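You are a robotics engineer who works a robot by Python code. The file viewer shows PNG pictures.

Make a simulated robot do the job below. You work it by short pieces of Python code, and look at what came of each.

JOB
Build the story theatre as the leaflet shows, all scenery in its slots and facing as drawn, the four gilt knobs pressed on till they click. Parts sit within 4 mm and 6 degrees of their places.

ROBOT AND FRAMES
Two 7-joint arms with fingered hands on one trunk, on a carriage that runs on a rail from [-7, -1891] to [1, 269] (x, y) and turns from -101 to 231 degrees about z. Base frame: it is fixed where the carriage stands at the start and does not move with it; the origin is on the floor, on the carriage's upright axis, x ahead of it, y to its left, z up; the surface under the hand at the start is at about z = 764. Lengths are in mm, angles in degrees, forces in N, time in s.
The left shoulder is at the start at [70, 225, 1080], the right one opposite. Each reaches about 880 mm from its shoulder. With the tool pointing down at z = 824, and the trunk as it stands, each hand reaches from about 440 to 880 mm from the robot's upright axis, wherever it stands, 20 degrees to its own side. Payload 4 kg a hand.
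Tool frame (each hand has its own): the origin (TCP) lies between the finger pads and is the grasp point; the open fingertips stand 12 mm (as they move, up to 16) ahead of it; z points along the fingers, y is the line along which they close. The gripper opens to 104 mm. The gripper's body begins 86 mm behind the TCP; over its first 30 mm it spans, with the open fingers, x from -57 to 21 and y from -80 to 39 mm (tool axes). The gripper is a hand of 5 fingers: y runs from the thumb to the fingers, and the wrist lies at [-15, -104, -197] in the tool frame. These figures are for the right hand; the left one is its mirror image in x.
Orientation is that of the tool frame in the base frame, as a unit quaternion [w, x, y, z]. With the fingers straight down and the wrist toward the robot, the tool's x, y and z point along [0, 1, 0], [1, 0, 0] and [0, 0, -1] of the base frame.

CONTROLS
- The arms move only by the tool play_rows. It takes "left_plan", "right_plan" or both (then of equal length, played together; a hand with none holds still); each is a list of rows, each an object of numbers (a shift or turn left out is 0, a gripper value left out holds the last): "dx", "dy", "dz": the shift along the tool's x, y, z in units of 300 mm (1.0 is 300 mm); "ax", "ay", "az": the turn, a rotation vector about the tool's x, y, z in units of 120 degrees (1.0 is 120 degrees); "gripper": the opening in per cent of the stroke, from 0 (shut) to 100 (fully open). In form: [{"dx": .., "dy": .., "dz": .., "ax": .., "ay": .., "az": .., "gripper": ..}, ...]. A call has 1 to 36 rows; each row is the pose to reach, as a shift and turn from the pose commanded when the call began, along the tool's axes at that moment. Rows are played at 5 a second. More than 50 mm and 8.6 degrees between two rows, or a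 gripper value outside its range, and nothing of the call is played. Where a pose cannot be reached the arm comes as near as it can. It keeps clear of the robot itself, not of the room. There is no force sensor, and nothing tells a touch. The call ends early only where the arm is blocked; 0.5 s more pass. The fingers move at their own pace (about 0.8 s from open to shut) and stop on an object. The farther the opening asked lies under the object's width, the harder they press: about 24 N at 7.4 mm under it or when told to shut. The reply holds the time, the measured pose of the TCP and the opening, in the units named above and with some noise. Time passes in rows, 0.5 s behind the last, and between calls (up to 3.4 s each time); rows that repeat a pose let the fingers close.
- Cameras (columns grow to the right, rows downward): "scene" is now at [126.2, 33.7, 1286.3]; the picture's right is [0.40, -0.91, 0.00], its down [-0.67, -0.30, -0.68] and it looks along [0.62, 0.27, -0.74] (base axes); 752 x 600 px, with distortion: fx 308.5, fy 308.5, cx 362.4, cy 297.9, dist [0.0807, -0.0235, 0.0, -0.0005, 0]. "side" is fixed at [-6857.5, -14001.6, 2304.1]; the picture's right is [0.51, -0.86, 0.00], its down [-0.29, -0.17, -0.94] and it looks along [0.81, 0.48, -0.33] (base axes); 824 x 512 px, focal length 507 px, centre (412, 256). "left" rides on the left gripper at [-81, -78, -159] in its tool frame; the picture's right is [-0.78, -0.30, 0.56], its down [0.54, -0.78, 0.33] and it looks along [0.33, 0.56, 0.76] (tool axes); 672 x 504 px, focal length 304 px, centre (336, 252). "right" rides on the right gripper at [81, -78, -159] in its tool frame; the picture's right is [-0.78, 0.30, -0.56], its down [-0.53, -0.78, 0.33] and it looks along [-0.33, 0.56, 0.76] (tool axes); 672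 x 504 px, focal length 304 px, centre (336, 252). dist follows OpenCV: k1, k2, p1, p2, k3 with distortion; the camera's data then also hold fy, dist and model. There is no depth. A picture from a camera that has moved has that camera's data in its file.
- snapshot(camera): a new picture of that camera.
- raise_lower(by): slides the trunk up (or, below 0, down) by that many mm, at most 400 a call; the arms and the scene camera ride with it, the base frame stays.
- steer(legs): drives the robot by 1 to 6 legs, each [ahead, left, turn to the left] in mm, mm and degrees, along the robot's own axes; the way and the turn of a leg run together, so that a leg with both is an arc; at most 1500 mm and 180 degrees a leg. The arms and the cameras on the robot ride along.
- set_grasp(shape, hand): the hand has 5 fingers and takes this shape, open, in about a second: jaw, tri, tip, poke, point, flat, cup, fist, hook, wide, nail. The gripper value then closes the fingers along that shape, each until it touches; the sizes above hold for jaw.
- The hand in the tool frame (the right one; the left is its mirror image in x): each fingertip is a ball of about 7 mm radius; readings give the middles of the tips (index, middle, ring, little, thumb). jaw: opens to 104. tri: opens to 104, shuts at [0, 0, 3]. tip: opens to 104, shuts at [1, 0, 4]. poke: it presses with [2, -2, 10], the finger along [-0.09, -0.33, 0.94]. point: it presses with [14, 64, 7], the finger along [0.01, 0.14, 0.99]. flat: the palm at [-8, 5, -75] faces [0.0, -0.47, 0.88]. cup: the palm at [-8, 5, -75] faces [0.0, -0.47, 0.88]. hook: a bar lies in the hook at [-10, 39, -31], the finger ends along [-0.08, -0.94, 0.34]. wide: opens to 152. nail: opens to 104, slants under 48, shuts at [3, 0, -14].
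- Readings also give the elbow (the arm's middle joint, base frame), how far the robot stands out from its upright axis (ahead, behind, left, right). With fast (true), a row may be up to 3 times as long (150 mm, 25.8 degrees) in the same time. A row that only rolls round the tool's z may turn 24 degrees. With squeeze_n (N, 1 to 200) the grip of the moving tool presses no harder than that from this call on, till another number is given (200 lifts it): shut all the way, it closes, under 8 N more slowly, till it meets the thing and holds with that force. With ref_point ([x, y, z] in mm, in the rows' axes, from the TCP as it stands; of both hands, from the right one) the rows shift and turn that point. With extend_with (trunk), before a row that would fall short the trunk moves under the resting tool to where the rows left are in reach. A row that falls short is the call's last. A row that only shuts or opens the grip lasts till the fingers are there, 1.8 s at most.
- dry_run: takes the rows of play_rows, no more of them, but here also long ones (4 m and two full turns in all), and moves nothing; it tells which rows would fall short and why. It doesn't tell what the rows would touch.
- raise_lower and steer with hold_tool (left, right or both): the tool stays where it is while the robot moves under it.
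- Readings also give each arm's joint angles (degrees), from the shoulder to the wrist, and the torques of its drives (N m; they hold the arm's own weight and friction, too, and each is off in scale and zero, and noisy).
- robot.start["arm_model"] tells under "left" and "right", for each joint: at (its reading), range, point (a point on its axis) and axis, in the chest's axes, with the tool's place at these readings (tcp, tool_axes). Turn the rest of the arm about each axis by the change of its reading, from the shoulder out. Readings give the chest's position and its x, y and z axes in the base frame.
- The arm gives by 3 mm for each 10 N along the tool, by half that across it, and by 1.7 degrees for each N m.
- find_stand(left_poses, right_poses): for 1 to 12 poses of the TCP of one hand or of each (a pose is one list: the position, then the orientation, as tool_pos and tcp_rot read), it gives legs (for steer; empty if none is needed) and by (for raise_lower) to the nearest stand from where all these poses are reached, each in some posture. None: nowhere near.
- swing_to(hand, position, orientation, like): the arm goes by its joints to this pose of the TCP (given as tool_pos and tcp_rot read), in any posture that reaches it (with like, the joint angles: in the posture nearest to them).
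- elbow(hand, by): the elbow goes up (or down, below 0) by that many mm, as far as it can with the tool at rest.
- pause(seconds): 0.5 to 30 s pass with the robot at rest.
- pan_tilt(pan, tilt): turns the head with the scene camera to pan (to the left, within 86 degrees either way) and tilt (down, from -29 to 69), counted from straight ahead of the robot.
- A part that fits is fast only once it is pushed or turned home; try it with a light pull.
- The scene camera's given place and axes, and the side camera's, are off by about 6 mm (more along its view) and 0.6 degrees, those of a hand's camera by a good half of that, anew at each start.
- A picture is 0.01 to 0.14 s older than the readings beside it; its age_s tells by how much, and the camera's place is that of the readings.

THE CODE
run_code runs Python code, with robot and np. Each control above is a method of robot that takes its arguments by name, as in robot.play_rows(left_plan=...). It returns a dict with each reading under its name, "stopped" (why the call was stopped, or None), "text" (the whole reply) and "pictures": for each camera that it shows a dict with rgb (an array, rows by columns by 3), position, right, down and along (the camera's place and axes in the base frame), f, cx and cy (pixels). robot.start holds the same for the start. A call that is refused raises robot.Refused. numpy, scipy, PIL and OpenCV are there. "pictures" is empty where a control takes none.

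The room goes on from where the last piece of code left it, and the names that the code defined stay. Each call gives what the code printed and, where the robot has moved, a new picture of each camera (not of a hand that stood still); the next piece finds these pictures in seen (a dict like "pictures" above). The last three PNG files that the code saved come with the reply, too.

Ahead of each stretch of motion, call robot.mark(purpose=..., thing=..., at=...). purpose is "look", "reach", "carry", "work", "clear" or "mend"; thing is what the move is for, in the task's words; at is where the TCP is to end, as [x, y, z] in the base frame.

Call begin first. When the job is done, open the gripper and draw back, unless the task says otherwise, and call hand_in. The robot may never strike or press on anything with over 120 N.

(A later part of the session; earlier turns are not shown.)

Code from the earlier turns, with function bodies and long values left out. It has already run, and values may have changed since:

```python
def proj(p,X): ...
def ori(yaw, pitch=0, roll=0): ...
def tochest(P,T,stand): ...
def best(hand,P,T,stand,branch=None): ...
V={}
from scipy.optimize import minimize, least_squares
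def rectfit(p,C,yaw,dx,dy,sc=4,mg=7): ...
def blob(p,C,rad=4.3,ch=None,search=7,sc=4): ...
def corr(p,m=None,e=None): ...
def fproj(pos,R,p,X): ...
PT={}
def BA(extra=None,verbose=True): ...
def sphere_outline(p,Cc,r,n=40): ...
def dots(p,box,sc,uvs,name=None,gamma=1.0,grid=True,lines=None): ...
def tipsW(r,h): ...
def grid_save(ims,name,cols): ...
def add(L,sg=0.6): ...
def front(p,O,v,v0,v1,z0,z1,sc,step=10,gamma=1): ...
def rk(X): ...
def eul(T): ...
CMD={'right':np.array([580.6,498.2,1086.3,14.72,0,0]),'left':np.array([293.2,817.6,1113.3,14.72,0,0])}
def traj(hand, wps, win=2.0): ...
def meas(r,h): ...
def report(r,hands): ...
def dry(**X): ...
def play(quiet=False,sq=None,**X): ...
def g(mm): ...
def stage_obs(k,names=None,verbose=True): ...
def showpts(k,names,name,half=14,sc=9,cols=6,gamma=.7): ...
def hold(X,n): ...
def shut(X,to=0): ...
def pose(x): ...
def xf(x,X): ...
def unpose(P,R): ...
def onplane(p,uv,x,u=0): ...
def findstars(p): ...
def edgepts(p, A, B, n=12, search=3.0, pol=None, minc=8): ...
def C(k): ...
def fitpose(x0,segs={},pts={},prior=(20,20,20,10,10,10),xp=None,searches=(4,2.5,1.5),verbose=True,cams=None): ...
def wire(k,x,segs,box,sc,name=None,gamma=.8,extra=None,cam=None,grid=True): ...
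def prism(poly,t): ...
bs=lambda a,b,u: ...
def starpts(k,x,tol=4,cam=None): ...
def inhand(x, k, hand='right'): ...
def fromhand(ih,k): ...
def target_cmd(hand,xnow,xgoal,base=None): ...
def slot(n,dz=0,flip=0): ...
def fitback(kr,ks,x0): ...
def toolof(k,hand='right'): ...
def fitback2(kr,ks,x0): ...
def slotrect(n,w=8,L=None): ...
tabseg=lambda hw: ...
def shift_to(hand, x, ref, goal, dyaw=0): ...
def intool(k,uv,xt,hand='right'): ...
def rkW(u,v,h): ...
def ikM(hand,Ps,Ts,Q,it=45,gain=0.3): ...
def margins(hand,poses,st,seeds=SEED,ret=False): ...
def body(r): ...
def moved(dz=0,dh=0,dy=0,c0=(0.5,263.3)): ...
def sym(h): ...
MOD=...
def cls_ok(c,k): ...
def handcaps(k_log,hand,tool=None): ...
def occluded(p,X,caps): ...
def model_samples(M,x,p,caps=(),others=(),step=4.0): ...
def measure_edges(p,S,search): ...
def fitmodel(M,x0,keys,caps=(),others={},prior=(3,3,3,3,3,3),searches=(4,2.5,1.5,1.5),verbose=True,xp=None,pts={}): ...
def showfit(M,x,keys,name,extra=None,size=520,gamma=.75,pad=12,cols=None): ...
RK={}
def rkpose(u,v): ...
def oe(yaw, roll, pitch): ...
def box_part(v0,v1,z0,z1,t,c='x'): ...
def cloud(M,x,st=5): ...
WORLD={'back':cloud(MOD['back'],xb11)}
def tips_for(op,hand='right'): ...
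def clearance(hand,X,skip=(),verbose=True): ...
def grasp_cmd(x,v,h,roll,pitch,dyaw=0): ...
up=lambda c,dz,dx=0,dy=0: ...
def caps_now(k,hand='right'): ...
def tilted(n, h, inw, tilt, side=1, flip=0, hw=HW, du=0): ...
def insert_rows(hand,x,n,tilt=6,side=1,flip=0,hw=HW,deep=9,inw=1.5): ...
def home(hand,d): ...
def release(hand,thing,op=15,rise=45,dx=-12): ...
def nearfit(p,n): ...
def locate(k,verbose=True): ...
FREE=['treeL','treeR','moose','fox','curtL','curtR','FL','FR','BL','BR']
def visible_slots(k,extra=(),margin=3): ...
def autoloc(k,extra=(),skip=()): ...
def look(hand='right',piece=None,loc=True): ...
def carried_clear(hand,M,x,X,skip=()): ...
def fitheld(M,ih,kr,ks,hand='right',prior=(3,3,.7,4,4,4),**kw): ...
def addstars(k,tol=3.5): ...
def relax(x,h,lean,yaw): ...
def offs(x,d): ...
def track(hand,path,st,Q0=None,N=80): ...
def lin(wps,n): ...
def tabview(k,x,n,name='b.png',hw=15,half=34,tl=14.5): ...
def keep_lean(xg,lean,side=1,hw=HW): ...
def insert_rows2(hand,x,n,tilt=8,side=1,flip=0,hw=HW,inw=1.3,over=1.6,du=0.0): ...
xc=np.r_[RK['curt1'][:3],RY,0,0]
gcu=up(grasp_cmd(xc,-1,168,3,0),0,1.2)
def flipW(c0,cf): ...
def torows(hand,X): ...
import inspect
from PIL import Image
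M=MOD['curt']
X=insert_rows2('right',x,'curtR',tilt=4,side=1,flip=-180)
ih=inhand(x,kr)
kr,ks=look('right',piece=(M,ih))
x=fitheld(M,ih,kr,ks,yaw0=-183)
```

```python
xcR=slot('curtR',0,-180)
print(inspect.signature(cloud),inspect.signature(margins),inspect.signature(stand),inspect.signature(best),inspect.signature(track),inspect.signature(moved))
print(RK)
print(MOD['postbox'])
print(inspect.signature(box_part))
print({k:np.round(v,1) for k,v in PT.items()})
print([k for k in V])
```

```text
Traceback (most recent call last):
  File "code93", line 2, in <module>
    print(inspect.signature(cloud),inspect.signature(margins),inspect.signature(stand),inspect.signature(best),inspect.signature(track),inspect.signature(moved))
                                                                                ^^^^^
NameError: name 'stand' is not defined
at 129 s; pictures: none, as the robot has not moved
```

```python
import types
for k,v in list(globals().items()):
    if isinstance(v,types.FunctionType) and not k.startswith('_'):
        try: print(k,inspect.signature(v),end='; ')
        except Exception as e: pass
print()
print(RK)
print(MOD['postbox'])
print(MOD['curt'])
print({k:np.round(v,1).tolist() for k,v in PT.items()})
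print([k for k in V])
```

```text
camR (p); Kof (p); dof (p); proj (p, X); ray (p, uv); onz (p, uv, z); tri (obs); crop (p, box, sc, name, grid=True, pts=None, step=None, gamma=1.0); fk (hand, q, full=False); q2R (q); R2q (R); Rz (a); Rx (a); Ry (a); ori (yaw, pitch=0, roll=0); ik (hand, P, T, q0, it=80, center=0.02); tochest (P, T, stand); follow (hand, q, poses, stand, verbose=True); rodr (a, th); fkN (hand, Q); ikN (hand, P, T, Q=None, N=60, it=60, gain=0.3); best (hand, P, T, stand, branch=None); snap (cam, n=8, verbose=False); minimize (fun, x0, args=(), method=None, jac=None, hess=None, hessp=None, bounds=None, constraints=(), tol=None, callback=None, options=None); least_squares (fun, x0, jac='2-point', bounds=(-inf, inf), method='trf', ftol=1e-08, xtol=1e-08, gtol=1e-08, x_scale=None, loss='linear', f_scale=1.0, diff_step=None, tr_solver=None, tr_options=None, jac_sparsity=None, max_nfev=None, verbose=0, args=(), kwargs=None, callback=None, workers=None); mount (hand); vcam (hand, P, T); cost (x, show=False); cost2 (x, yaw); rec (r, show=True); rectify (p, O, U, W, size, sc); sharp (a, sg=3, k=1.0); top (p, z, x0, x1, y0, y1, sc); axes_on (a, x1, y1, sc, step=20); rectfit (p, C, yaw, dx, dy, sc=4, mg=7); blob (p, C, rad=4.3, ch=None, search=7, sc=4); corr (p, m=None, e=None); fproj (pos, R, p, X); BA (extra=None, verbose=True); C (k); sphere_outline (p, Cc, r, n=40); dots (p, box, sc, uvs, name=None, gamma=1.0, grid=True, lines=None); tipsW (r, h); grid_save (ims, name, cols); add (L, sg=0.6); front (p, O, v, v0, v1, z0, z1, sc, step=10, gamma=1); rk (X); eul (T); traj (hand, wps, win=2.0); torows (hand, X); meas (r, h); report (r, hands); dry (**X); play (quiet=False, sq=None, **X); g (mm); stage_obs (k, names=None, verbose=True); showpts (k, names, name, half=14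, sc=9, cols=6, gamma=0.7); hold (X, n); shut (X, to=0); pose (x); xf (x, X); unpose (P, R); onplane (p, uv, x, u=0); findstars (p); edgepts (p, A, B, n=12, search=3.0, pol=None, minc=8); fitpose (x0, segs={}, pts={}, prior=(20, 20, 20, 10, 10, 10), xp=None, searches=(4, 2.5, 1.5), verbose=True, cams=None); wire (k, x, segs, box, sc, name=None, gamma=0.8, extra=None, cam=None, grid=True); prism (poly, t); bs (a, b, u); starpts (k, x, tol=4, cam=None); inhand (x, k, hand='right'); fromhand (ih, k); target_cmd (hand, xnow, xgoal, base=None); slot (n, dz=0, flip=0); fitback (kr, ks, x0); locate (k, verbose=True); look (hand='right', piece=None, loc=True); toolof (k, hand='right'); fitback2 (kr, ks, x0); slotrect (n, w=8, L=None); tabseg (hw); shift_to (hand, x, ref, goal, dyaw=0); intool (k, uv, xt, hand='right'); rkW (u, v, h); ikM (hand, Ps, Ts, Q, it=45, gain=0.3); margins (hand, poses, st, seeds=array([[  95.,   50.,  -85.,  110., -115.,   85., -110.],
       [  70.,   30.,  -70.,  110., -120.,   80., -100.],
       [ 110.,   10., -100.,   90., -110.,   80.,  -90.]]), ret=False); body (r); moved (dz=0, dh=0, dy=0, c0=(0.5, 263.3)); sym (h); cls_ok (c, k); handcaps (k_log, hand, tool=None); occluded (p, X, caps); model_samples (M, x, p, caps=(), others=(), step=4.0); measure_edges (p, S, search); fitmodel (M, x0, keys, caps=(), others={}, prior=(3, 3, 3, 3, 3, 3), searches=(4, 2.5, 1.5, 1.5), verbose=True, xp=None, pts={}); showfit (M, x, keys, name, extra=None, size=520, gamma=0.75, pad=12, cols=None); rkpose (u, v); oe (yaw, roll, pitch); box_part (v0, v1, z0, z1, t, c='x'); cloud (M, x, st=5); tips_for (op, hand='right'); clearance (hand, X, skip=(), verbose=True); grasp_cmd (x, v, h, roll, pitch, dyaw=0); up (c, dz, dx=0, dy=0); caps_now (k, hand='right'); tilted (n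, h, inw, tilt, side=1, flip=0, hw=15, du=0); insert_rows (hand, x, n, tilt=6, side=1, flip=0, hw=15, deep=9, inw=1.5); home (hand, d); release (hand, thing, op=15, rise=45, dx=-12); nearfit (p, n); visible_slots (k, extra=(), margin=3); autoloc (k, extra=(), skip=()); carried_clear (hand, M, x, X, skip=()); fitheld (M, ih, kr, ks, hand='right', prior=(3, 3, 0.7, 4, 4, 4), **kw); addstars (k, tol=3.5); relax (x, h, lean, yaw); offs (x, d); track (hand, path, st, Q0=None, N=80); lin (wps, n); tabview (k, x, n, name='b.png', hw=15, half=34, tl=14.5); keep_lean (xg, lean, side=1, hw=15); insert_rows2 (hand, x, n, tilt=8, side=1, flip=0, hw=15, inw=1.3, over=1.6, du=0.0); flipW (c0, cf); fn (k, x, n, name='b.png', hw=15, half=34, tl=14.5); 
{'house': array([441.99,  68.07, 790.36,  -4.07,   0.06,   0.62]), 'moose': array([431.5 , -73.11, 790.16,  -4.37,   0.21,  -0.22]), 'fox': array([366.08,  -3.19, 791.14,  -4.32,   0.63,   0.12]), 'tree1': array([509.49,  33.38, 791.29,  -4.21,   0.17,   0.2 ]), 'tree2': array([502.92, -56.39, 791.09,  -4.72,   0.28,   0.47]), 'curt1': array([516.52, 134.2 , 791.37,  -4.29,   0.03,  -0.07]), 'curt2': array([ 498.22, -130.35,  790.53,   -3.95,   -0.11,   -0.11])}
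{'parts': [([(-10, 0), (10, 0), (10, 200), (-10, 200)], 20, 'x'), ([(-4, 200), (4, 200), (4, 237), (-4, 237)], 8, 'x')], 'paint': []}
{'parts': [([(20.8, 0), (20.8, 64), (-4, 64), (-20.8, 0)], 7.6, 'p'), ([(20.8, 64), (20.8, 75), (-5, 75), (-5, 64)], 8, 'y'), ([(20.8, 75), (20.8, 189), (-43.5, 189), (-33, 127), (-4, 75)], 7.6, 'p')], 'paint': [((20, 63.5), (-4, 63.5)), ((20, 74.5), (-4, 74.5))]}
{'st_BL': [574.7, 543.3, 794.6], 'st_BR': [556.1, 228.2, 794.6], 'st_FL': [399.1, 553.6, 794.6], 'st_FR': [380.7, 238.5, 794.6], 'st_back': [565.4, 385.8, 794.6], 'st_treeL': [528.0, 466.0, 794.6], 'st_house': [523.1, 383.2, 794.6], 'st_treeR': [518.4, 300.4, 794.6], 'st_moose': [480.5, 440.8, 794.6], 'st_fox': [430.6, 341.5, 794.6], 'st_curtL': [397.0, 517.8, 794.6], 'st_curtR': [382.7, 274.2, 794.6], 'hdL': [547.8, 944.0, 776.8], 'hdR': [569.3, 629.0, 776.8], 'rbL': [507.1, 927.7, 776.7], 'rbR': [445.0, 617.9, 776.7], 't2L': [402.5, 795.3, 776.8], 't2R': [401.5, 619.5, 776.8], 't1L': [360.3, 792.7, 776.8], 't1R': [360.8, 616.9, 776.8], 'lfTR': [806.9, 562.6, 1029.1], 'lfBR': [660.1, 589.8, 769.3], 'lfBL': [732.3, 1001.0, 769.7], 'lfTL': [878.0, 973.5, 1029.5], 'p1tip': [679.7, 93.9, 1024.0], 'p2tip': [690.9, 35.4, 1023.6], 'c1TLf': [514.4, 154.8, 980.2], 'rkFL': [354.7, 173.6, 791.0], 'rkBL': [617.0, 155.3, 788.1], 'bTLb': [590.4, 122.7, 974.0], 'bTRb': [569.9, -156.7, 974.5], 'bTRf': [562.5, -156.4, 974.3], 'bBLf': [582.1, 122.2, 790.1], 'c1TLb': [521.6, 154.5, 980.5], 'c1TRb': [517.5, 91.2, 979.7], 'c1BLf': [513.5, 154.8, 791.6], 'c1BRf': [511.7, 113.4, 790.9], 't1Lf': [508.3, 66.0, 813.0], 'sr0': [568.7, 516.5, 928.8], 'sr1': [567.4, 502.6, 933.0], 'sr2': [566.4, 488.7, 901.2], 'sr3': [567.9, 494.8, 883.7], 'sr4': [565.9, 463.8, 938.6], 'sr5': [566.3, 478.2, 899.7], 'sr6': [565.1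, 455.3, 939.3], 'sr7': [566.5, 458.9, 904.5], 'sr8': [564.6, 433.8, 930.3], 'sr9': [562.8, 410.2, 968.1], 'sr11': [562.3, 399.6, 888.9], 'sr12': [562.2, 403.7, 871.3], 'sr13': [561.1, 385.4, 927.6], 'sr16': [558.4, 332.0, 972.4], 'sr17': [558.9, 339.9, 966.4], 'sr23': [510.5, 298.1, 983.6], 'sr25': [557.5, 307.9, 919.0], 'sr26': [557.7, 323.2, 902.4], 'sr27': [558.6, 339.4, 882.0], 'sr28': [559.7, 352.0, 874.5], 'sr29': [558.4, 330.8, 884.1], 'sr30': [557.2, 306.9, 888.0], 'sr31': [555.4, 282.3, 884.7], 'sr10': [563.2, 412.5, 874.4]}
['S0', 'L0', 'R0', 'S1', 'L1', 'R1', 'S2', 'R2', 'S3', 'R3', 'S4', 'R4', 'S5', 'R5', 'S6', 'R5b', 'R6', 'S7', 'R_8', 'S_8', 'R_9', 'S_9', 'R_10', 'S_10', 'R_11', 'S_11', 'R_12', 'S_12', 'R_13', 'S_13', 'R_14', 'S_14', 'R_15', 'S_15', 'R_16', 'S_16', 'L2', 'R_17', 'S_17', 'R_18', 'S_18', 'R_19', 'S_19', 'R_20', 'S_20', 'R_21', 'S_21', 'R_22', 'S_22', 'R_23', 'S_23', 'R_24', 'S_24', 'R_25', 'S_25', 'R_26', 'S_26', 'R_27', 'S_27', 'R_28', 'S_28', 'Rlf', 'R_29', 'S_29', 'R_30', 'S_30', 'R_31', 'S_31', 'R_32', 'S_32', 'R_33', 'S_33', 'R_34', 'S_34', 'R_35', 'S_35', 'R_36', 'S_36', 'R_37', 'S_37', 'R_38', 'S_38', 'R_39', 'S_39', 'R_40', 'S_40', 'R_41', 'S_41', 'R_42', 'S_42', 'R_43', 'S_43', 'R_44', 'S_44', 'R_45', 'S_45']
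at 129 s; pictures: none, as the robot has not moved
```

```python
P0={'post1':(680,94),'post2':(691,35),'post3':(702,-23),'post4':(714,-82)}
def boxof(k,pts,pad=10):
    p=C(k); uv=np.array([proj(p,np.array(q,float)) for q in pts]).reshape(-1,2)
    H,W_=p['rgb'].shape[:2]
    return (max(0,int(uv[:,0].min()-pad)),max(0,int(uv[:,1].min()-pad)),min(W_,int(uv[:,0].max()+pad)),min(H,int(uv[:,1].max()+pad)))
pts=[(a+dx,b+dy,z) for a,b in P0.values() for dx in(-30,30) for dy in (-30,30) for z in (765,1030)]
ims=[]
for k in ['S_42','R_41','R_17','R_21','R2','R3']:
    b=boxof(k,pts); p=C(k)
    im=Image.fromarray(p['rgb']).crop(b); s=min(640/im.width,640/im.height)
    im=im.resize((int(im.width*s),int(im.height*s)),Image.LANCZOS); ims.append(im); print(k,b,s)
W_=Image.new('RGB',(1920,1280))
for i,im in enumerate(ims): W_.paste(im,((i%3)*640,(i//3)*640))
W_.save('a.png')
```

```text
S_42 (312, 148, 444, 304) 4.102564102564102
R_41 (279, 59, 624, 312) 1.855072463768116
R_17 (291, 0, 672, 237) 1.6797900262467191
R_21 (105, 0, 548, 235) 1.4446952595936795
R2 (130, 0, 483, 311) 1.8130311614730878
R3 (133, 0, 544, 300) 1.5571776155717763
at 129 s; pictures: a.png
```

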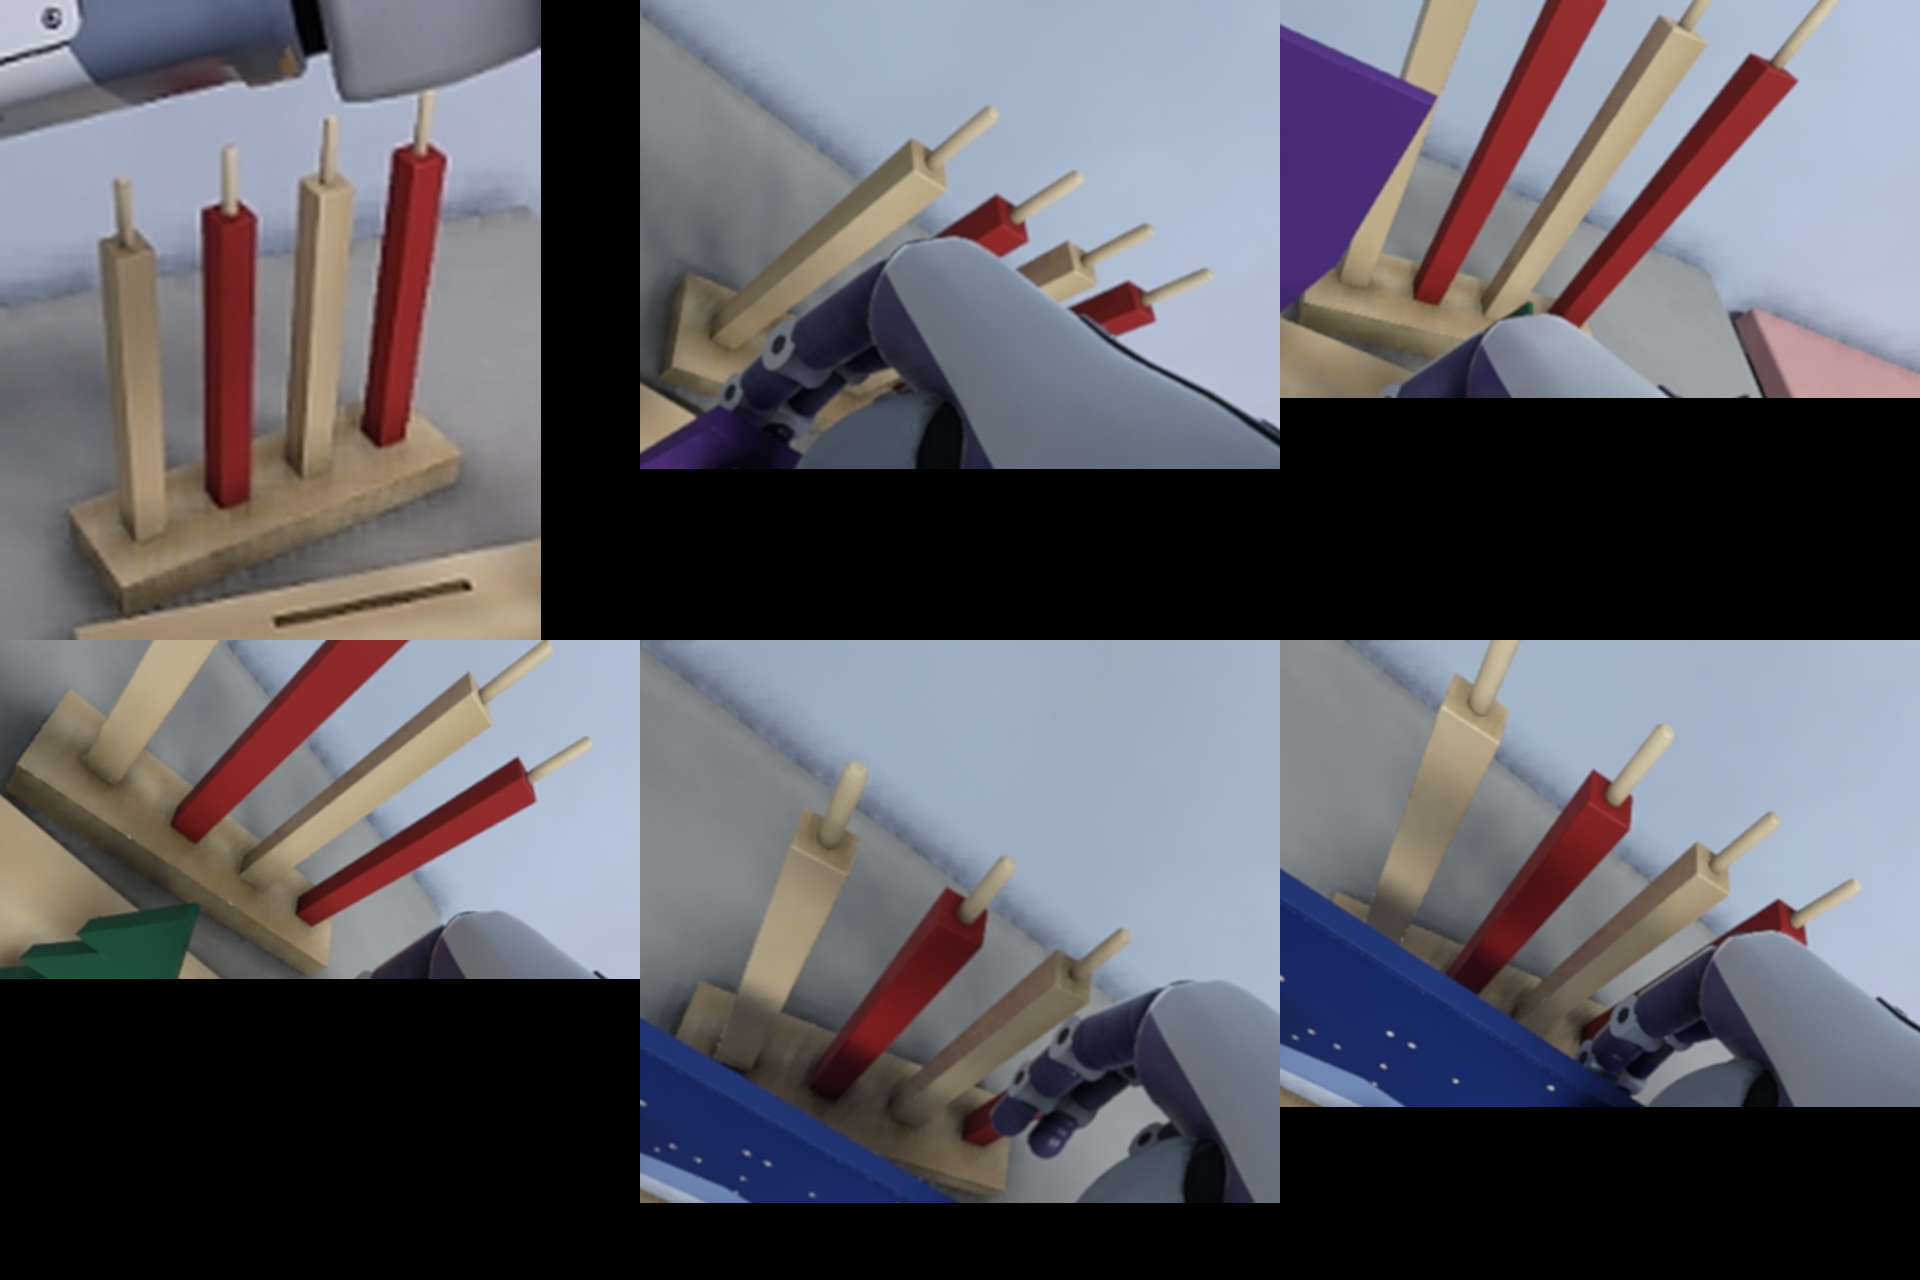

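```python
from scipy.ndimage import map_coordinates, gaussian_filter
from PIL import ImageDraw
print(proj(C('R_41'),np.array([[680,94,1000.],[680,94,900.]])))
def Bx(x,c,s,cls=None,skip=()):
    P,R=pose(x); return dict(t='box',c=P+R@np.array(c,float),R=R,h=np.array(s,float)/2,cls=cls,skip=skip)
def Cy(x,a,b,r,cls=None):
    P,R=pose(x); return dict(t='cyl',a=P+R@np.array(a,float),b=P+R@np.array(b,float),r=r,cls=cls)
def Sp(x,c,r,cls=None):
    P,R=pose(x); return dict(t='sph',c=P+R@np.array(c,float),r=r,cls=cls)
def Ci(x,c,r,cls=None):
    P,R=pose(x); return dict(t='cir',c=P+R@np.array(c,float),R=R,r=r,cls=cls)
BE=[(ax,s1,s2) for ax in range(3) for s1 in(-1,1) for s2 in(-1,1)]
def curve(pr,e,t,cp):
    "points, tangents, inward dirs of edge e at parameters t"
    t=np.asarray(t,float)[:,None]
    if pr['t']=='box':
        ax,s1,s2=BE[e]; i,j=[k for k in range(3) if k!=ax]; R=pr['R'];h=pr['h']
        m=pr['c']+R[:,i]*h[i]*s1+R[:,j]*h[j]*s2
        X=m+R[:,ax]*h[ax]*(2*t-1)
        return X,np.tile(R[:,ax],(len(t),1)),np.tile(-(R[:,i]*s1+R[:,j]*s2)/1.414,(len(t),1))
    if pr['t']=='cyl':
        d=pr['b']-pr['a']; u=d/np.linalg.norm(d); v=cp-pr['a']; v=v-u*(v@u); D=np.linalg.norm(v); v/=D; w=np.cross(u,v)*(1 if e else -1)
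        s=pr['r']/D; n=v*s+w*np.sqrt(1-s*s)
        return pr['a']+d*t+n*pr['r'],np.tile(u,(len(t),1)),np.tile(-n,(len(t),1))
    if pr['t']=='sph':
        v=cp-pr['c']; D=np.linalg.norm(v); v=v/D; a=np.cross(v,[0.01,0.02,1]); a/=np.linalg.norm(a); b=np.cross(v,a); s=pr['r']/D
        th=2*np.pi*t; n=v*s+(a*np.cos(th)+b*np.sin(th))*np.sqrt(1-s*s)
        return pr['c']+n*pr['r'],-a*np.sin(th)+b*np.cos(th),-n
    if pr['t']=='cir':
        th=2*np.pi*t; a,b=pr['R'][:,0],pr['R'][:,1]; n=a*np.cos(th)+b*np.sin(th)
        return pr['c']+n*pr['r'],-a*np.sin(th)+b*np.cos(th),-n
def hidden(pr,cp,X,eps=0.6):
    d=X-cp; L=np.linalg.norm(d,axis=1); u=d/L[:,None]
    if pr['t']=='box':
        o=(cp-pr['c'])@pr['R']; v=u@pr['R']; v=np.where(abs(v)<1e-9,1e-9,v); h=pr['h']-eps*0.3
        t1=(-h-o)/v; t2=(h-o)/v; a=np.minimum(t1,t2).max(1); b=np.maximum(t1,t2).min(1)
        return (a<b)&(a<L-eps)&(b>0)
    if pr['t']=='sph':
        s=np.clip(u@(pr['c']-cp),0,L-eps); return np.linalg.norm(cp+u*s[:,None]-pr['c'],axis=1)<pr['r']-eps*0.3
    if pr['t']=='cyl':
        out=np.zeros(len(X),bool); n=int(np.linalg.norm(pr['b']-pr['a'])/(pr['r']*0.6))+2
        for f in np.linspace(0,1,n):
            c=pr['a']+(pr['b']-pr['a'])*f; s=np.clip(u@(c-cp),0,L-eps); out|=np.linalg.norm(cp+u*s[:,None]-c,axis=1)<pr['r']-eps*0.3
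        return out
    return np.zeros(len(X),bool)
def layout(prs,p,occ=(),caps=(),step=3.0,crease=True):
    cp=np.array(p['position'],float); H,W_=p['rgb'].shape[:2]; out=[]
    for i,pr in enumerate(prs):
        if pr.get('cls')=='occ': continue
        es=[]
        if pr['t']=='box':
            o=(cp-pr['c'])@pr['R']
            for e,(ax,s1,s2) in enumerate(BE):
                a,b=[k for k in range(3) if k!=ax]; v1=o[a]*s1>pr['h'][a]; v2=o[b]*s2>pr['h'][b]
                if 'bot' in pr['skip'] and ax!=2 and s2==-1: continue
                if 'top' in pr['skip'] and ax!=2 and s2==1: continue
                if v1!=v2: es.append((e,'s'))
                elif v1 and crease: es.append((e,'c'))
        elif pr['t']=='cyl': es=[(0,'s'),(1,'s')]
        elif pr['t']=='sph': es=[(0,'s')]
        elif (cp-pr['c'])@pr['R'][:,2]>0: es=[(0,'h')]
        for e,kind in es:
            Xs,_,_=curve(pr,e,np.linspace(0,1,25),cp)
            if ((Xs-cp)@np.array(p['along'])<15).any(): continue
            Lp=np.linalg.norm(np.diff(proj(p,Xs),axis=0),axis=1).sum()
            if pr['t'] in('sph','cir'): n=max(8,int(Lp/2)); t=np.arange(n)/n
            else:
                if Lp<5: continue
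                n=max(1,min(60,int((Lp-4)/step))); m=2.0/Lp; t=m+(1-2*m)*(np.arange(n)+.5)/n
            X,T,I=curve(pr,e,t,cp); uv=proj(p,X)
            ok=(uv[:,0]>6)&(uv[:,1]>6)&(uv[:,0]<W_-6)&(uv[:,1]<H-6)
            mmpx=np.linalg.norm(X-cp,axis=1)[:,None]/p['f']
            for j,q in enumerate(list(prs)+list(occ)):
                if j==i or (pr['t']=='cir' and j<len(prs) and q['t']=='box'): continue
                ok&=~hidden(q,cp,X,1.5)
                if j>=len(prs): ok&=~hidden(q,cp,X+I*2*mmpx,1.5)&~hidden(q,cp,X-I*2*mmpx,1.5)
            if len(caps): ok&=~np.array(occluded(p,X,caps),bool)
            if ok.any(): out.append((i,e,t[ok],kind))
    return out
def colok(c,k):
    r,g_,b=c[...,0],c[...,1],c[...,2]
    if k=='red': return (r>1.7*g_)&(r>1.6*b)
    if k=='nat': return (r>1.08*b)&(r<1.55*g_)&(r>=0.98*g_)
    if k=='teal': return (g_>1.5*r)&(b>1.5*r)
    if k=='gold': return (r>1.6*b)&(g_>1.3*b)
    return np.ones(r.shape,bool)
def edges(prs,p,lay,search,minc=7):
    cp=np.array(p['position'],float)
    if '_f' not in p: p['_f']=p['rgb'].astype(float)
    img=p['_f']; out=[]
    s=np.arange(-search-2.5,search+2.51,0.25)
    for i,e,t,kind in lay:
        X,T,I=curve(prs[i],e,t,cp); uv=proj(p,X); tg=proj(p,X+T*0.3)-uv; tg/=np.linalg.norm(tg,axis=1)[:,None]+1e-9
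        n=np.c_[-tg[:,1],tg[:,0]]; sg=np.sign(((proj(p,X+I*0.3)-uv)*n).sum(1)); n=-n*sg[:,None]   # outward
        prof=0; ws=(-1,0,1) if prs[i]['t'] in('box','cyl') else (-.4,0,.4)
        for w in ws:
            q=uv[:,None,:]+n[:,None,:]*s[None,:,None]+tg[:,None,:]*w
            prof=prof+np.stack([map_coordinates(img[...,c],[q[...,1],q[...,0]],order=1,mode='nearest') for c in range(3)],-1)/3
        d=np.zeros(prof.shape[:2]); d[:,3:-3]=np.linalg.norm(prof[:,6:]-prof[:,:-6],axis=2)
        if kind=='h': d[:,3:-3]*=((prof[:,6:]-prof[:,:-6]).sum(2)>0)
        sc=d*np.exp(-0.5*(s/(search*1.2))**2)*(abs(s)<=search)
        pk=np.zeros_like(d,bool); pk[:,1:-1]=(d[:,1:-1]>=d[:,:-2])&(d[:,1:-1]>d[:,2:])
        cl=prs[i].get('cls')
        if cl and kind!='h':
            ins=colok(prof,cl); ok=np.zeros_like(pk); ok[:,6:]=ins[:,:-6]
            if kind=='s' and cl in('red','teal','gold'): ok[:,:-8]&=~ins[:,8:]
            if kind=='c': ok[:,:-6]&=ins[:,6:]
            pk&=ok
        sc=sc*pk; j=sc.argmax(1); good=(sc.max(1)>0)&(d[np.arange(len(j)),j]>minc)
        j=np.clip(j,4,len(s)-5); ii=np.arange(len(j))[:,None]; w=d[ii,j[:,None]+np.arange(-4,5)]; w=np.clip(w-0.6*w.max(1,keepdims=True),0,None)+1e-9
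        off=(w*s[j[:,None]+np.arange(-4,5)]).sum(1)/w.sum(1)
        if good.any(): out.append((i,e,t[good],kind,(uv+n*off[:,None])[good],n[good]))
    return out
def efit(build,v0,sd,keys,occ=(),caps={},searches=(4,2.5,1.5,1.5),verbose=True,vp=None,crease=True,cams=None,extra=None):
    v=np.array(v0,float); sd=np.array(sd,float); vp=v.copy() if vp is None else np.array(vp,float)
    ps=cams or {k:C(k) for k in keys}
    for se in searches:
        prs=build(v); E={k:edges(prs,p,layout(prs,p,occ,caps.get(k,()),crease=crease),se) for k,p in ps.items()}
        def res(v,split=False):
            prs=build(v); o={}
            for k,p in ps.items():
                cp=np.array(p['position'],float); rr=[np.zeros(0)]
                for i,e,t,kind,m,n in E[k]:
                    rr.append(((proj(p,curve(prs[i],e,t,cp)[0])-m)*n).sum(1)*(0.6 if kind=='c' else 1))
                o[k]=np.concatenate(rr)
            if split: return o
            r_=np.concatenate(list(o.values()))/0.5
            r_=np.sign(r_)*np.sqrt(np.log1p(r_**2/(se/1.5)**2))*(se/1.5)
            return np.r_[r_,(v-vp)/sd,extra(v) if extra else []]
        s=least_squares(res,v,x_scale=np.minimum(sd,1),max_nfev=12); v=s.x
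    if verbose:
        print('  ',{k:(len(a),round(float(np.median(abs(a))*1.48),2) if len(a) else 0) for k,a in res(v,True).items()})
        print('  v',np.round(v,2),'sd',np.round(np.sqrt(np.diag(np.linalg.inv(s.jac.T@s.jac))),2))
    efit.E=E; return v
def eshow(prs,keys,name,size=480,cols=None,pad=12,around=None,pts=True,gamma=0.8,cams=None,more=()):
    ims=[]
    for k in keys:
        p=cams[k] if cams else C(k); cp=np.array(p['position'],float); lay=layout(list(prs)+list(more),p,step=2)
        al=list(prs)+list(more); cur=[(i,proj(p,curve(al[i],e,t,cp)[0])) for i,e,t,kind in lay]
        if not cur: continue
        uv=np.vstack([c for i,c in cur if i<len(prs)]) if around is None else proj(p,np.array(around,float))
        c=(uv.min(0)+uv.max(0))/2; hf=int((uv.max(0)-uv.min(0)).max()/2+pad); x0,y0=int(c[0])-hf,int(c[1])-hf
        im=Image.fromarray((255*(p['rgb']/255.)**gamma).astype('uint8')).crop((x0,y0,x0+2*hf,y0+2*hf)).resize((size,size),Image.BICUBIC); sc=size/(2*hf); d=ImageDraw.Draw(im)
        for i,c_ in cur:
            for u in (c_-[x0,y0]+.5)*sc: d.ellipse([u[0]-.8,u[1]-.8,u[0]+.8,u[1]+.8],fill=(0,255,0) if i<len(prs) else (0,255,255))
        d.text((3,3),k,fill=(255,255,0)); ims.append(im)
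    cols=cols or min(4,len(ims)); rows=(len(ims)+cols-1)//cols; W_=Image.new('RGB',(cols*size,rows*size))
    for i,im in enumerate(ims): W_.paste(im,((i%cols)*size,(i//cols)*size))
    W_.save(name)
PS=dict(w=20,H=200,r=3.8,pin=36)
def postprims(x,col,w=None,H=None,r=None,pin=None,tenon=False):
    w=w or PS['w'];H=H or PS['H'];r=r or PS['r'];pin=pin or PS['pin']
    o=[Bx(x,(0,0,H/2),(w,w,H),col),Cy(x,(0,0,H+1),(0,0,H+pin-r),r,'nat'),Sp(x,(0,0,H+pin-r),r,'nat')]
    return o
PC={'post1':'nat','post2':'red','post3':'nat','post4':'red'}
XP={n:np.array([a,b,790,11,0,0.]) for n,(a,b) in P0.items()}
keys=['S_42','R_41','R_17','R_21','R2','R3','S_16','S3']
eshow(sum([postprims(XP[n],PC[n]) for n in XP],[]),keys,'a.png')
```

```text
[[444.79 139.79]
 [372.07 198.86]]
at 129 s; pictures: a.png
```

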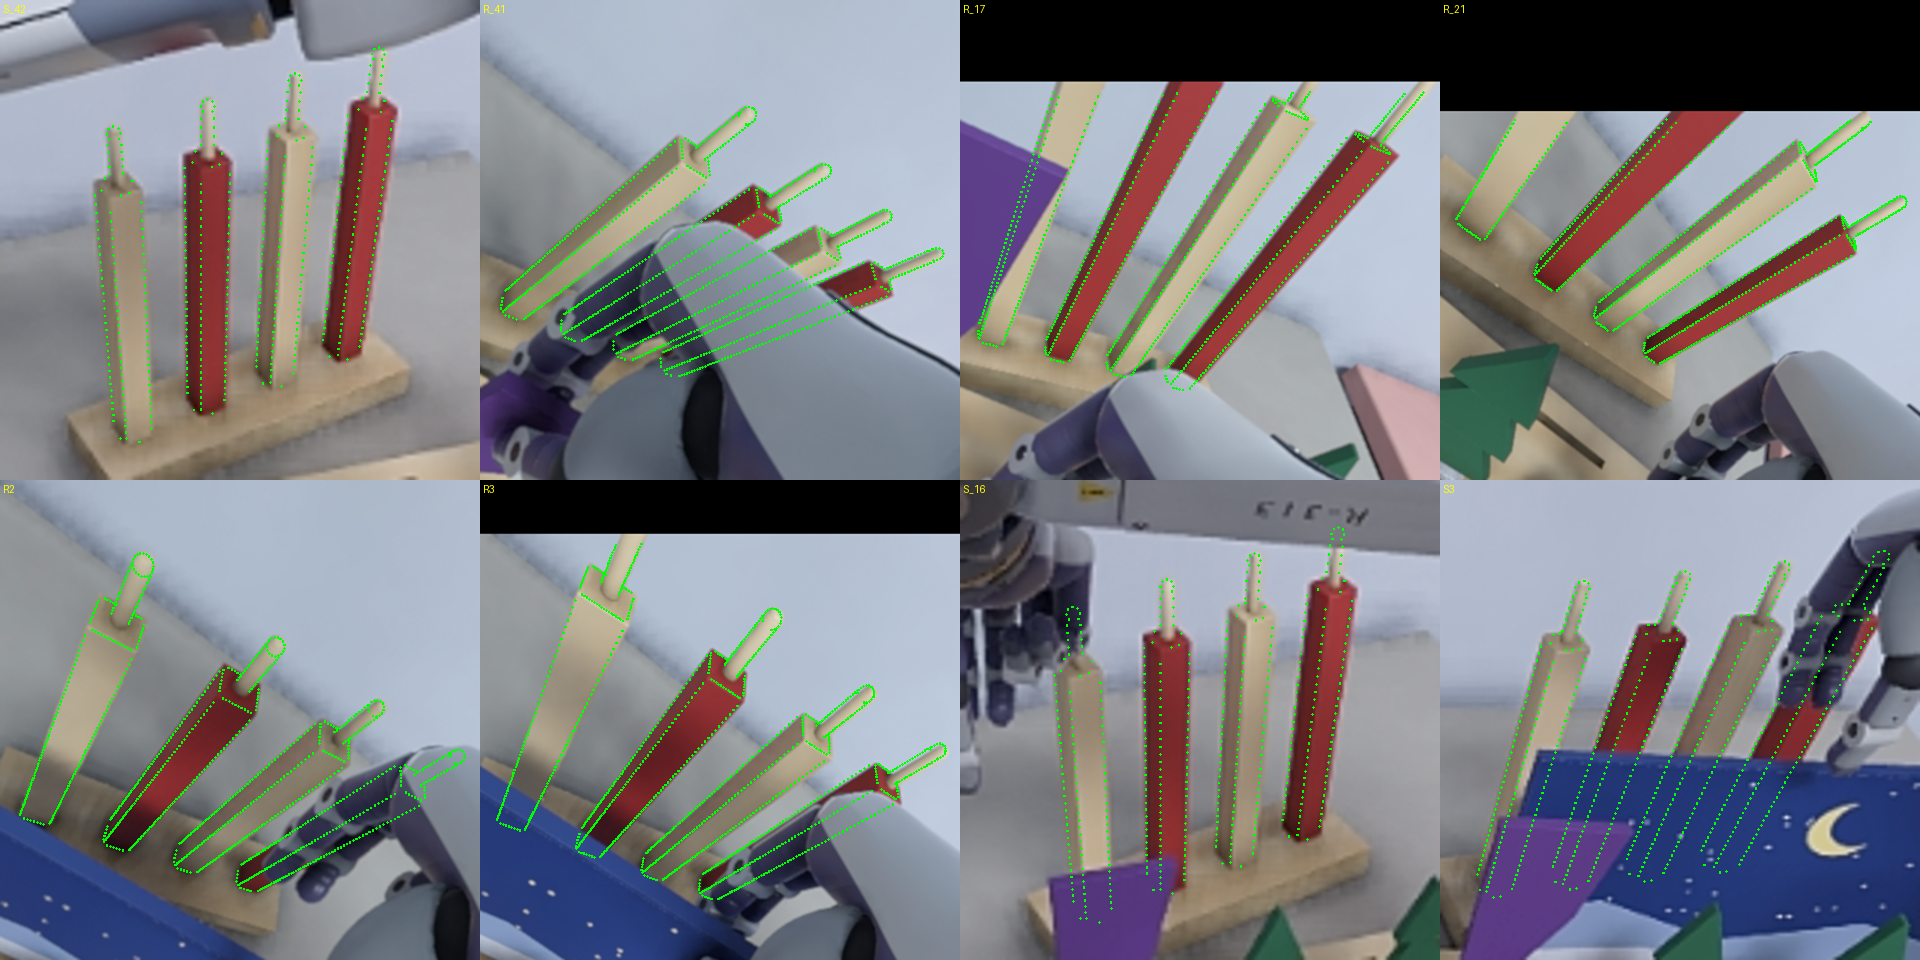

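```python
names=list(XP)
def build(v):
    o=[]
    for i,n in enumerate(names): o+=postprims(np.r_[v[5+5*i:7+5*i],v[4],v[7+5*i:10+5*i]],PC[n],*v[:4])
    return o
v0=np.r_[20,200,3.8,36,790,np.concatenate([[XP[n][0],XP[n][1],11,0,0] for n in names])]
sd=np.r_[2,5,1,4,4,np.tile([5,5,5,1,1],4)]
keys=['S_42','R_41','R_17','R_21','R2','R3','R_25','R_29','S_44','S3']
v=efit(build,v0,sd,keys,searches=(3,2,1.5))
PS.update(w=v[0],H=v[1],r=v[2],pin=v[3])
for i,n in enumerate(names): XP[n]=np.r_[v[5+5*i:7+5*i],v[4],v[7+5*i:10+5*i]]
print(PS,XP)
eshow(build(v),keys[:8],'a.png')
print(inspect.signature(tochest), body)
```

```text
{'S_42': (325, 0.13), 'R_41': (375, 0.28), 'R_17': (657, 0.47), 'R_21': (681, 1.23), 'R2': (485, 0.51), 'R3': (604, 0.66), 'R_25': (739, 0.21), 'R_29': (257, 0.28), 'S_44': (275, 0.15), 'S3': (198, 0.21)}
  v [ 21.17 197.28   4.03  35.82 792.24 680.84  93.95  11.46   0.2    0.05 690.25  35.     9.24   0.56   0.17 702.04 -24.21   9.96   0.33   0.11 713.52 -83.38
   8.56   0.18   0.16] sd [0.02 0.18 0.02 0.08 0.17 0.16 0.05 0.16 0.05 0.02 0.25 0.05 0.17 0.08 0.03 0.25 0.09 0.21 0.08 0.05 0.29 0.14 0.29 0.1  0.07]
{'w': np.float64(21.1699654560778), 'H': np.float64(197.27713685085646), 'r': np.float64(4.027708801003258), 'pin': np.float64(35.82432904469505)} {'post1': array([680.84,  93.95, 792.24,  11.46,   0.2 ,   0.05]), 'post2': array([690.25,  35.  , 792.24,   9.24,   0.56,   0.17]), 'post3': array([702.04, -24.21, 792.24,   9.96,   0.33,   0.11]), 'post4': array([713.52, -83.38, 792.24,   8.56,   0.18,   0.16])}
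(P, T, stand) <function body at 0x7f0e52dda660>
at 129 s; pictures: a.png
```

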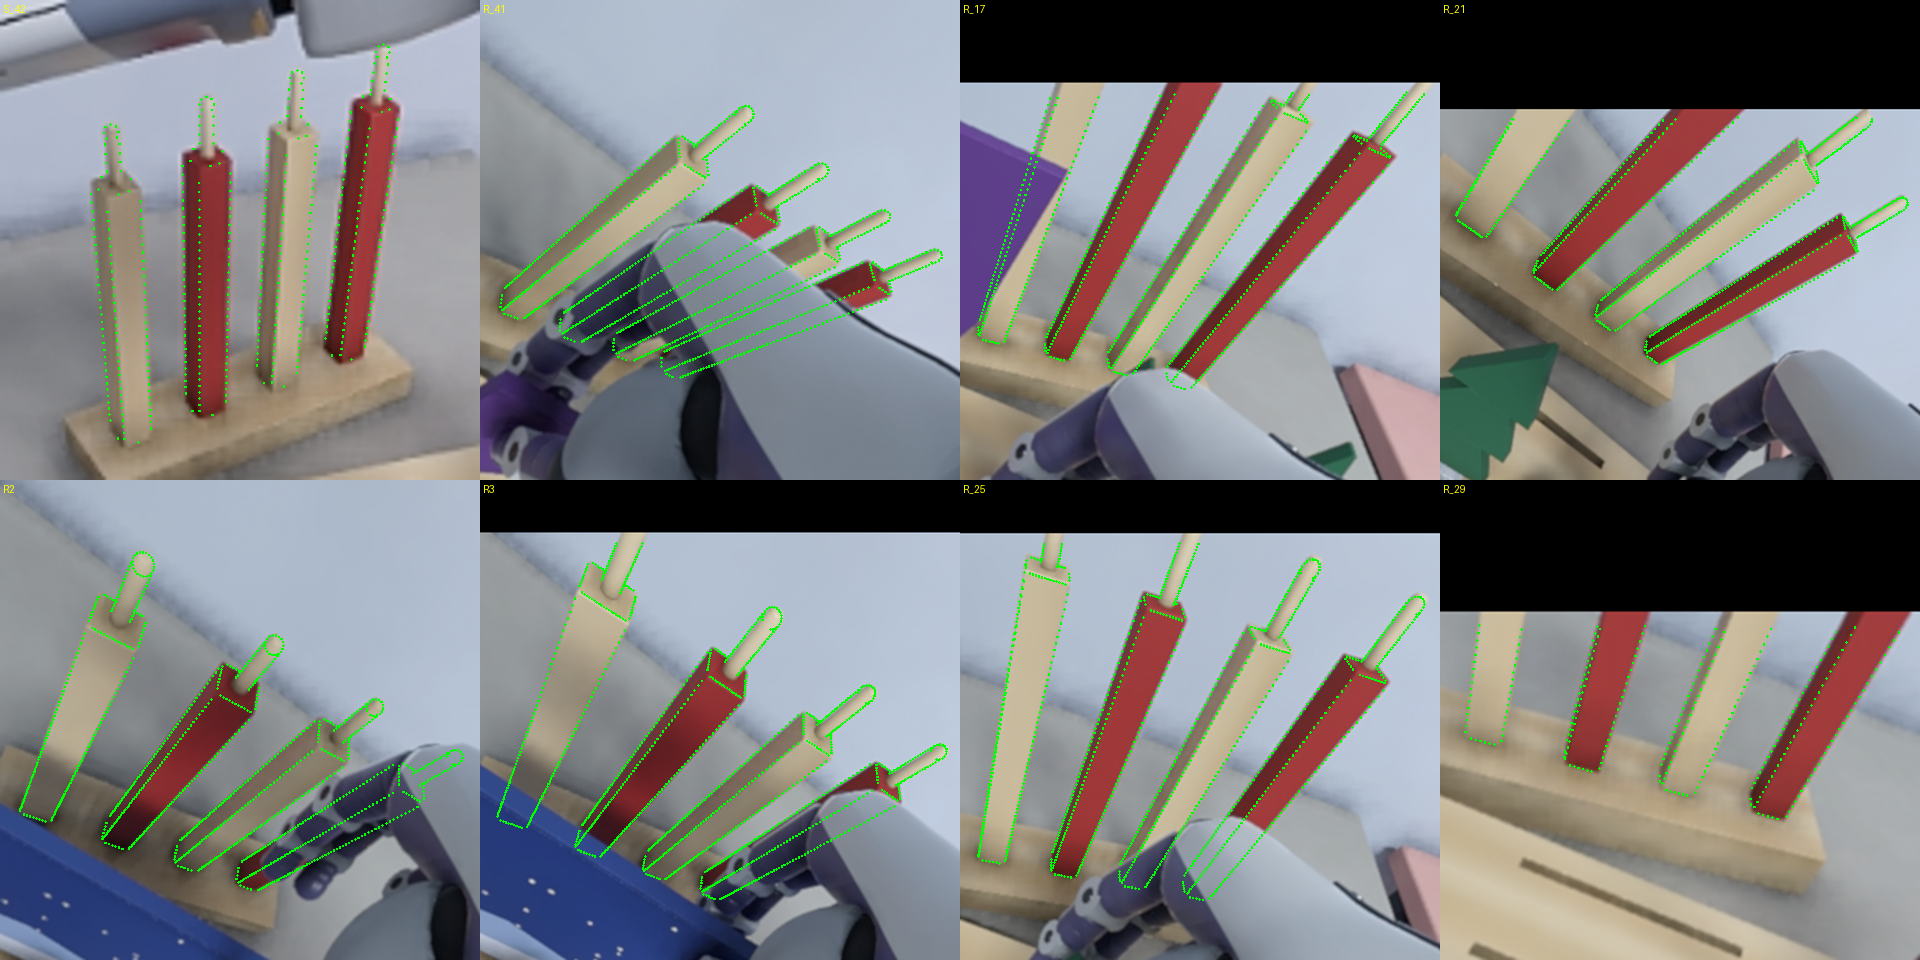

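```python
def HP(c): return (np.array(c[:3],float),ori(*c[3:6]))
print(margins('right',[HP(CMD['right'])],(262.5,-6.3,1149),seeds=np.array([[102.1, 2.4, -105.0, 82.4, -37.1, 92.2, 74.7]]),ret=True))
PP={'curt2':(499,-131,959,-4,0,3),'curtL':(397,517,963,-3.4,4,3),'p1':(681,94,972,10.4,0,0),'p4':(713.5,-83,972,10.4,0,0),'p4up':(713.5,-83,1030,10.4,0,0),
 'BL':(575,543,975,-3.4,0,0),'BLup':(575,543,1030,-3.4,0,0),'BR':(556,228,975,-3.4,0,0),'FL':(399,554,975,-3.4,0,0),'FLup':(399,554,1030,-3.4,0,0),'FR':(381,238,975,-3.4,0,0),'FRup':(381,238,1030,-3.4,0,0)}
print(list(PP))
for z in (1147,1200,1250):
  for h in (-6.3,0,6,12,18,24):
    print(z,h,np.round(margins('right',[HP(c) for c in PP.values()],(262.5,h,z)),0))
```

```text
(array([22.73]), array([[ 101.43,    1.91, -104.65,   81.45,  -37.47,   92.27,   74.61]]))
['curt2', 'curtL', 'p1', 'p4', 'p4up', 'BL', 'BLup', 'BR', 'FL', 'FLup', 'FR', 'FRup']
1147 -6.3 [ 30. -99.  33.   0.  -7. -99. -99.  40. -99. -99.  12.  14.]
1147 0 [ 26. -27.  36.   4.   2. -99. -99.  36. -99. -99.   8.   9.]
1147 6 [ 23.   3.  38.   6.   4.   0.  -7.  31. -31. -23.   3.   5.]
1147 12 [ 20.   9.  39.   7.   5.   9.   9.  26.   4.   4. -13.   1.]
1147 18 [ 18.  14.  40.   7.   5.  18.  18.  21.  10.  10. -63. -34.]
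1147 24 [ 18.  19.  37.   6.   4.  27.  26.  16.  16.  16. -99. -80.]
1200 -6.3 [ 30. -99.  36.   1.   0. -99. -99.  39. -99. -99.  12.  12.]
1200 0 [ 26. -33.  39.   5.   4. -99. -99.  37. -99. -99.   8.   8.]
1200 6 [ 23.   3.  41.   7.   6.   0.   0.  31. -37. -31.   3.   3.]
1200 12 [ 21.   8.  43.   8.   7.   9.   9.  26.   3.   4. -12. -12.]
1200 18 [ 19.  13.  42.   8.   7.  18.  18.  21.   9.  10. -64. -62.]
1200 24 [ 18.  18.  38.   8.   6.  26.  27.  16.  15.  16. -99. -99.]
1250 -6.3 [ 32. -99.  38.   1.   1. -99. -99.  36. -99. -99.  14.  12.]
1250 0 [ 28. -34.  42.   5.   5. -99. -99.  34. -99. -99.   9.   7.]
1250 6 [ 25.   2.  44.   8.   7. -13.   0.  33. -40. -37.   5.   3.]
1250 12 [ 23.   7.  42.  10.   8.   8.   9.  27.   3.   3.   1. -13.]
1250 18 [ 21.  12.  40.  10.   8.  17.  18.  22.   9.   9. -38. -65.]
1250 24 [ 20.  18.  39.   9.   7.  26.  26.  18.  15.  15. -88. -99.]
at 129 s; pictures: none, as the robot has not moved
```

```python
print(grasp_cmd(xc,-1,168,3,0),gcu)
x2=fitmodel(M,RK['curt2'],['S_42','S_45','S_41','R_41'],prior=(2,2,.5,2,1,1))
print(x2,RK['curt2'])
WORLD['curtR']=cloud(M,xcR)
for n in XP:
    WORLD[n]=cloud(MOD['postbox'],XP[n])
if 'curtR' in FREE: FREE.remove('curtR')
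xc2=RK['curt2'].copy(); xc2[3:]=[-4.1,0,0]
g2=grasp_cmd(xc2,-1,168,3,3.5); print(g2)
c0=CMD['right'].copy()
Xr=traj('right',[(up(c0,1.5),g(12),1.5),(up(c0,2.5),g(20),1.0),(up(c0,16),g(22),9),(up(c0,44),g(24),16)],win=1.0)
print(np.round(Xr,1))
c1=Xr[-1,:6]
```

```text
[516.45 133.2  959.37  -4.1   -0.     3.  ] [517.65 133.2  959.37  -4.1    0.     3.  ]
  {'S_42': (41, 0.11), 'S_45': (41, 0.13), 'S_41': (41, 0.11), 'R_41': (32, 0.09)} 
  pose [ 498.07 -130.05  790.3    -2.81    0.03    0.16] sd [0.14 0.31 0.27 0.27 0.12 0.18]
[ 498.07 -130.05  790.3    -2.81    0.03    0.16] [ 498.22 -130.35  790.53   -3.95   -0.11   -0.11]
[ 498.14 -131.34  958.53   -4.28    3.5     3.01]
[[ 382.2  276.6  961.8 -186.6    4.     3.9    4.6]
 [ 382.2  276.6  963.  -186.6    4.     3.9   13.6]
 [ 382.2  276.6  965.8 -186.6    4.     3.9   19.1]
 [ 382.2  276.6  973.4 -186.6    4.     3.9   20.6]
 [ 382.2  276.6  984.7 -186.6    4.     3.9   21.7]
 [ 382.2  276.6  998.8 -186.6    4.     3.9   22.6]
 [ 382.2  276.6 1005.2 -186.6    4.     3.9   23.1]]
at 129 s; pictures: none, as the robot has not moved
```

```python
Xr[0,6]=g(13); Xr[1,6]=g(18)
g2[0]+=0.3
print(clearance('right',Xr,skip=('curtR',)))
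robot.mark(purpose='clear',thing='curtain',at=[float(v) for v in c1[:3]])
r=play(right=Xr)
W=[(np.array([388,262,1018,-178,3,4.]),g(26),20),(np.array([440,120,1022,-105,2,4.]),g(26),30),(np.array([492,-110,1016,-16,3.5,3.]),g(26),30),(up(g2,40),g(25),20),(g2,g(22),13)]
Xa=traj('right',W)
print(np.round(Xa,1)); print(clearance('right',Xa,skip=('curt2',)))
d=dry(right=Xa)
```

```text
clearance (mm,row,part): {}
{'back': (119.5, 1, 6), 'curt2': (315.0, 0, 14), 'post1': (229.1, 0, 14), 'post2': (266.0, 0, 14), 'post3': (309.5, 0, 14), 'house': (150.1, 1, 4), 'treeR': (104.1, 1, 5), 'treeL': (204.2, 0, 8), 'fox': (109.5, 0, 4), 'moose': (153.8, 1, 4)}
right t 131.8 cmd [ 382.2   276.56 1005.24 -186.59    3.99    3.92] 
  meas-cmd [-0.4  -2.16 -0.34 -0.05 -0.17  0.36] open 23.7 q [105.5, 2.8, -102.2, 81.8, -34.3, 95.6, 76.4] 
  tq [16.85, 1.82, 6.33, -0.96, 1.1, 0.36, 0.05] chest z 1147.8 elbow [373.5, 0.7, 1235.3] 
  tips [[9.2, 19.5, 5.1], [-8.1, 18.5, 4.3], [-24.9, -6.5, -54.7], [-36.3, -7.3, -61.8], [-0.2, -20.6, 3.3]]
[[ 383.6  273.1 1008.3 -184.5    3.8    3.9   23.5]
 [ 387.6  262.8 1014.5 -178.7    3.3    4.    24.5]
 [ 393.2  247.9 1018.3 -170.8    2.9    4.    25. ]
 [ 398.8  232.4 1018.8 -162.8    2.8    4.    25. ]
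 [ 404.5  216.9 1019.3 -154.8    2.7    4.    25. ]
 [ 410.2  201.4 1019.7 -146.9    2.6    4.    25. ]
 [ 415.9  185.9 1020.1 -138.9    2.5    4.    25. ]
 [ 421.5  170.5 1020.6 -130.9    2.4    4.    25. ]
 [ 427.2  155.  1021.  -123.     2.2    4.    25. ]
 [ 432.9  139.5 1021.5 -115.     2.1    4.    25. ]
 [ 438.4  123.2 1021.7 -107.     2.1    4.    25. ]
 [ 443.4  104.6 1021.6  -99.1    2.1    3.9   25. ]
 [ 448.1   84.1 1021.1  -91.1    2.2    3.8   25. ]
 [ 452.8   63.6 1020.5  -83.2    2.4    3.8   25. ]
 [ 457.4   43.  1020.   -75.2    2.5    3.7   25. ]
 [ 462.1   22.4 1019.5  -67.2    2.6    3.6   25. ]
 [ 466.7    1.8 1018.9  -59.3    2.8    3.5   25. ]
 [ 471.4  -18.8 1018.4  -51.3    2.9    3.4   25. ]
 [ 476.   -39.3 1017.8  -43.3    3.     3.3   25. ]
 [ 480.7  -59.9 1017.3  -35.4    3.2    3.2   25. ]
 [ 485.3  -80.5 1016.8  -27.4    3.3    3.1   25. ]
 [ 490.  -100.5 1015.2  -19.5    3.4    3.    24.9]
 [ 494.4 -117.8 1008.6  -11.5    3.5    3.    24.6]
 [ 497.5 -128.2  997.1   -6.     3.5    3.    23.9]
 [ 498.4 -131.3  984.4   -4.3    3.5    3.    23. ]
 [ 498.4 -131.3  971.4   -4.3    3.5    3.    22.1]
 [ 498.4 -131.3  961.9   -4.3    3.5    3.    21.4]
 [ 498.4 -131.3  958.5   -4.3    3.5    3.    21.2]]
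clearance (mm,row,part): {'curtR': (16.7, 0, 4)}
{'back': (120.0, 5, 5), 'post1': (202.6, 15, 0), 'post2': (192.8, 18, 0), 'post3': (179.9, 27, 1), 'house': (172.6, 0, 4), 'treeR': (124.2, 0, 4), 'treeL': (228.8, 0, 8), 'fox': (153.0, 0, 4), 'moose': (179.1, 0, 4), 'curtR': (16.7, 0, 4), 'post4': (170.4, 27, 1)}
28 rows: every row is in reach
right fingertips at the last pose, as now bent (base frame): [[519.0, -124.0, 957.0], [518.0, -141.0, 956.0], [487.0, -159.0, 1012.0], [485.0, -170.0, 1019.0], [479.0, -131.0, 955.0]]
at 132 s; pictures: scene, right, side
```

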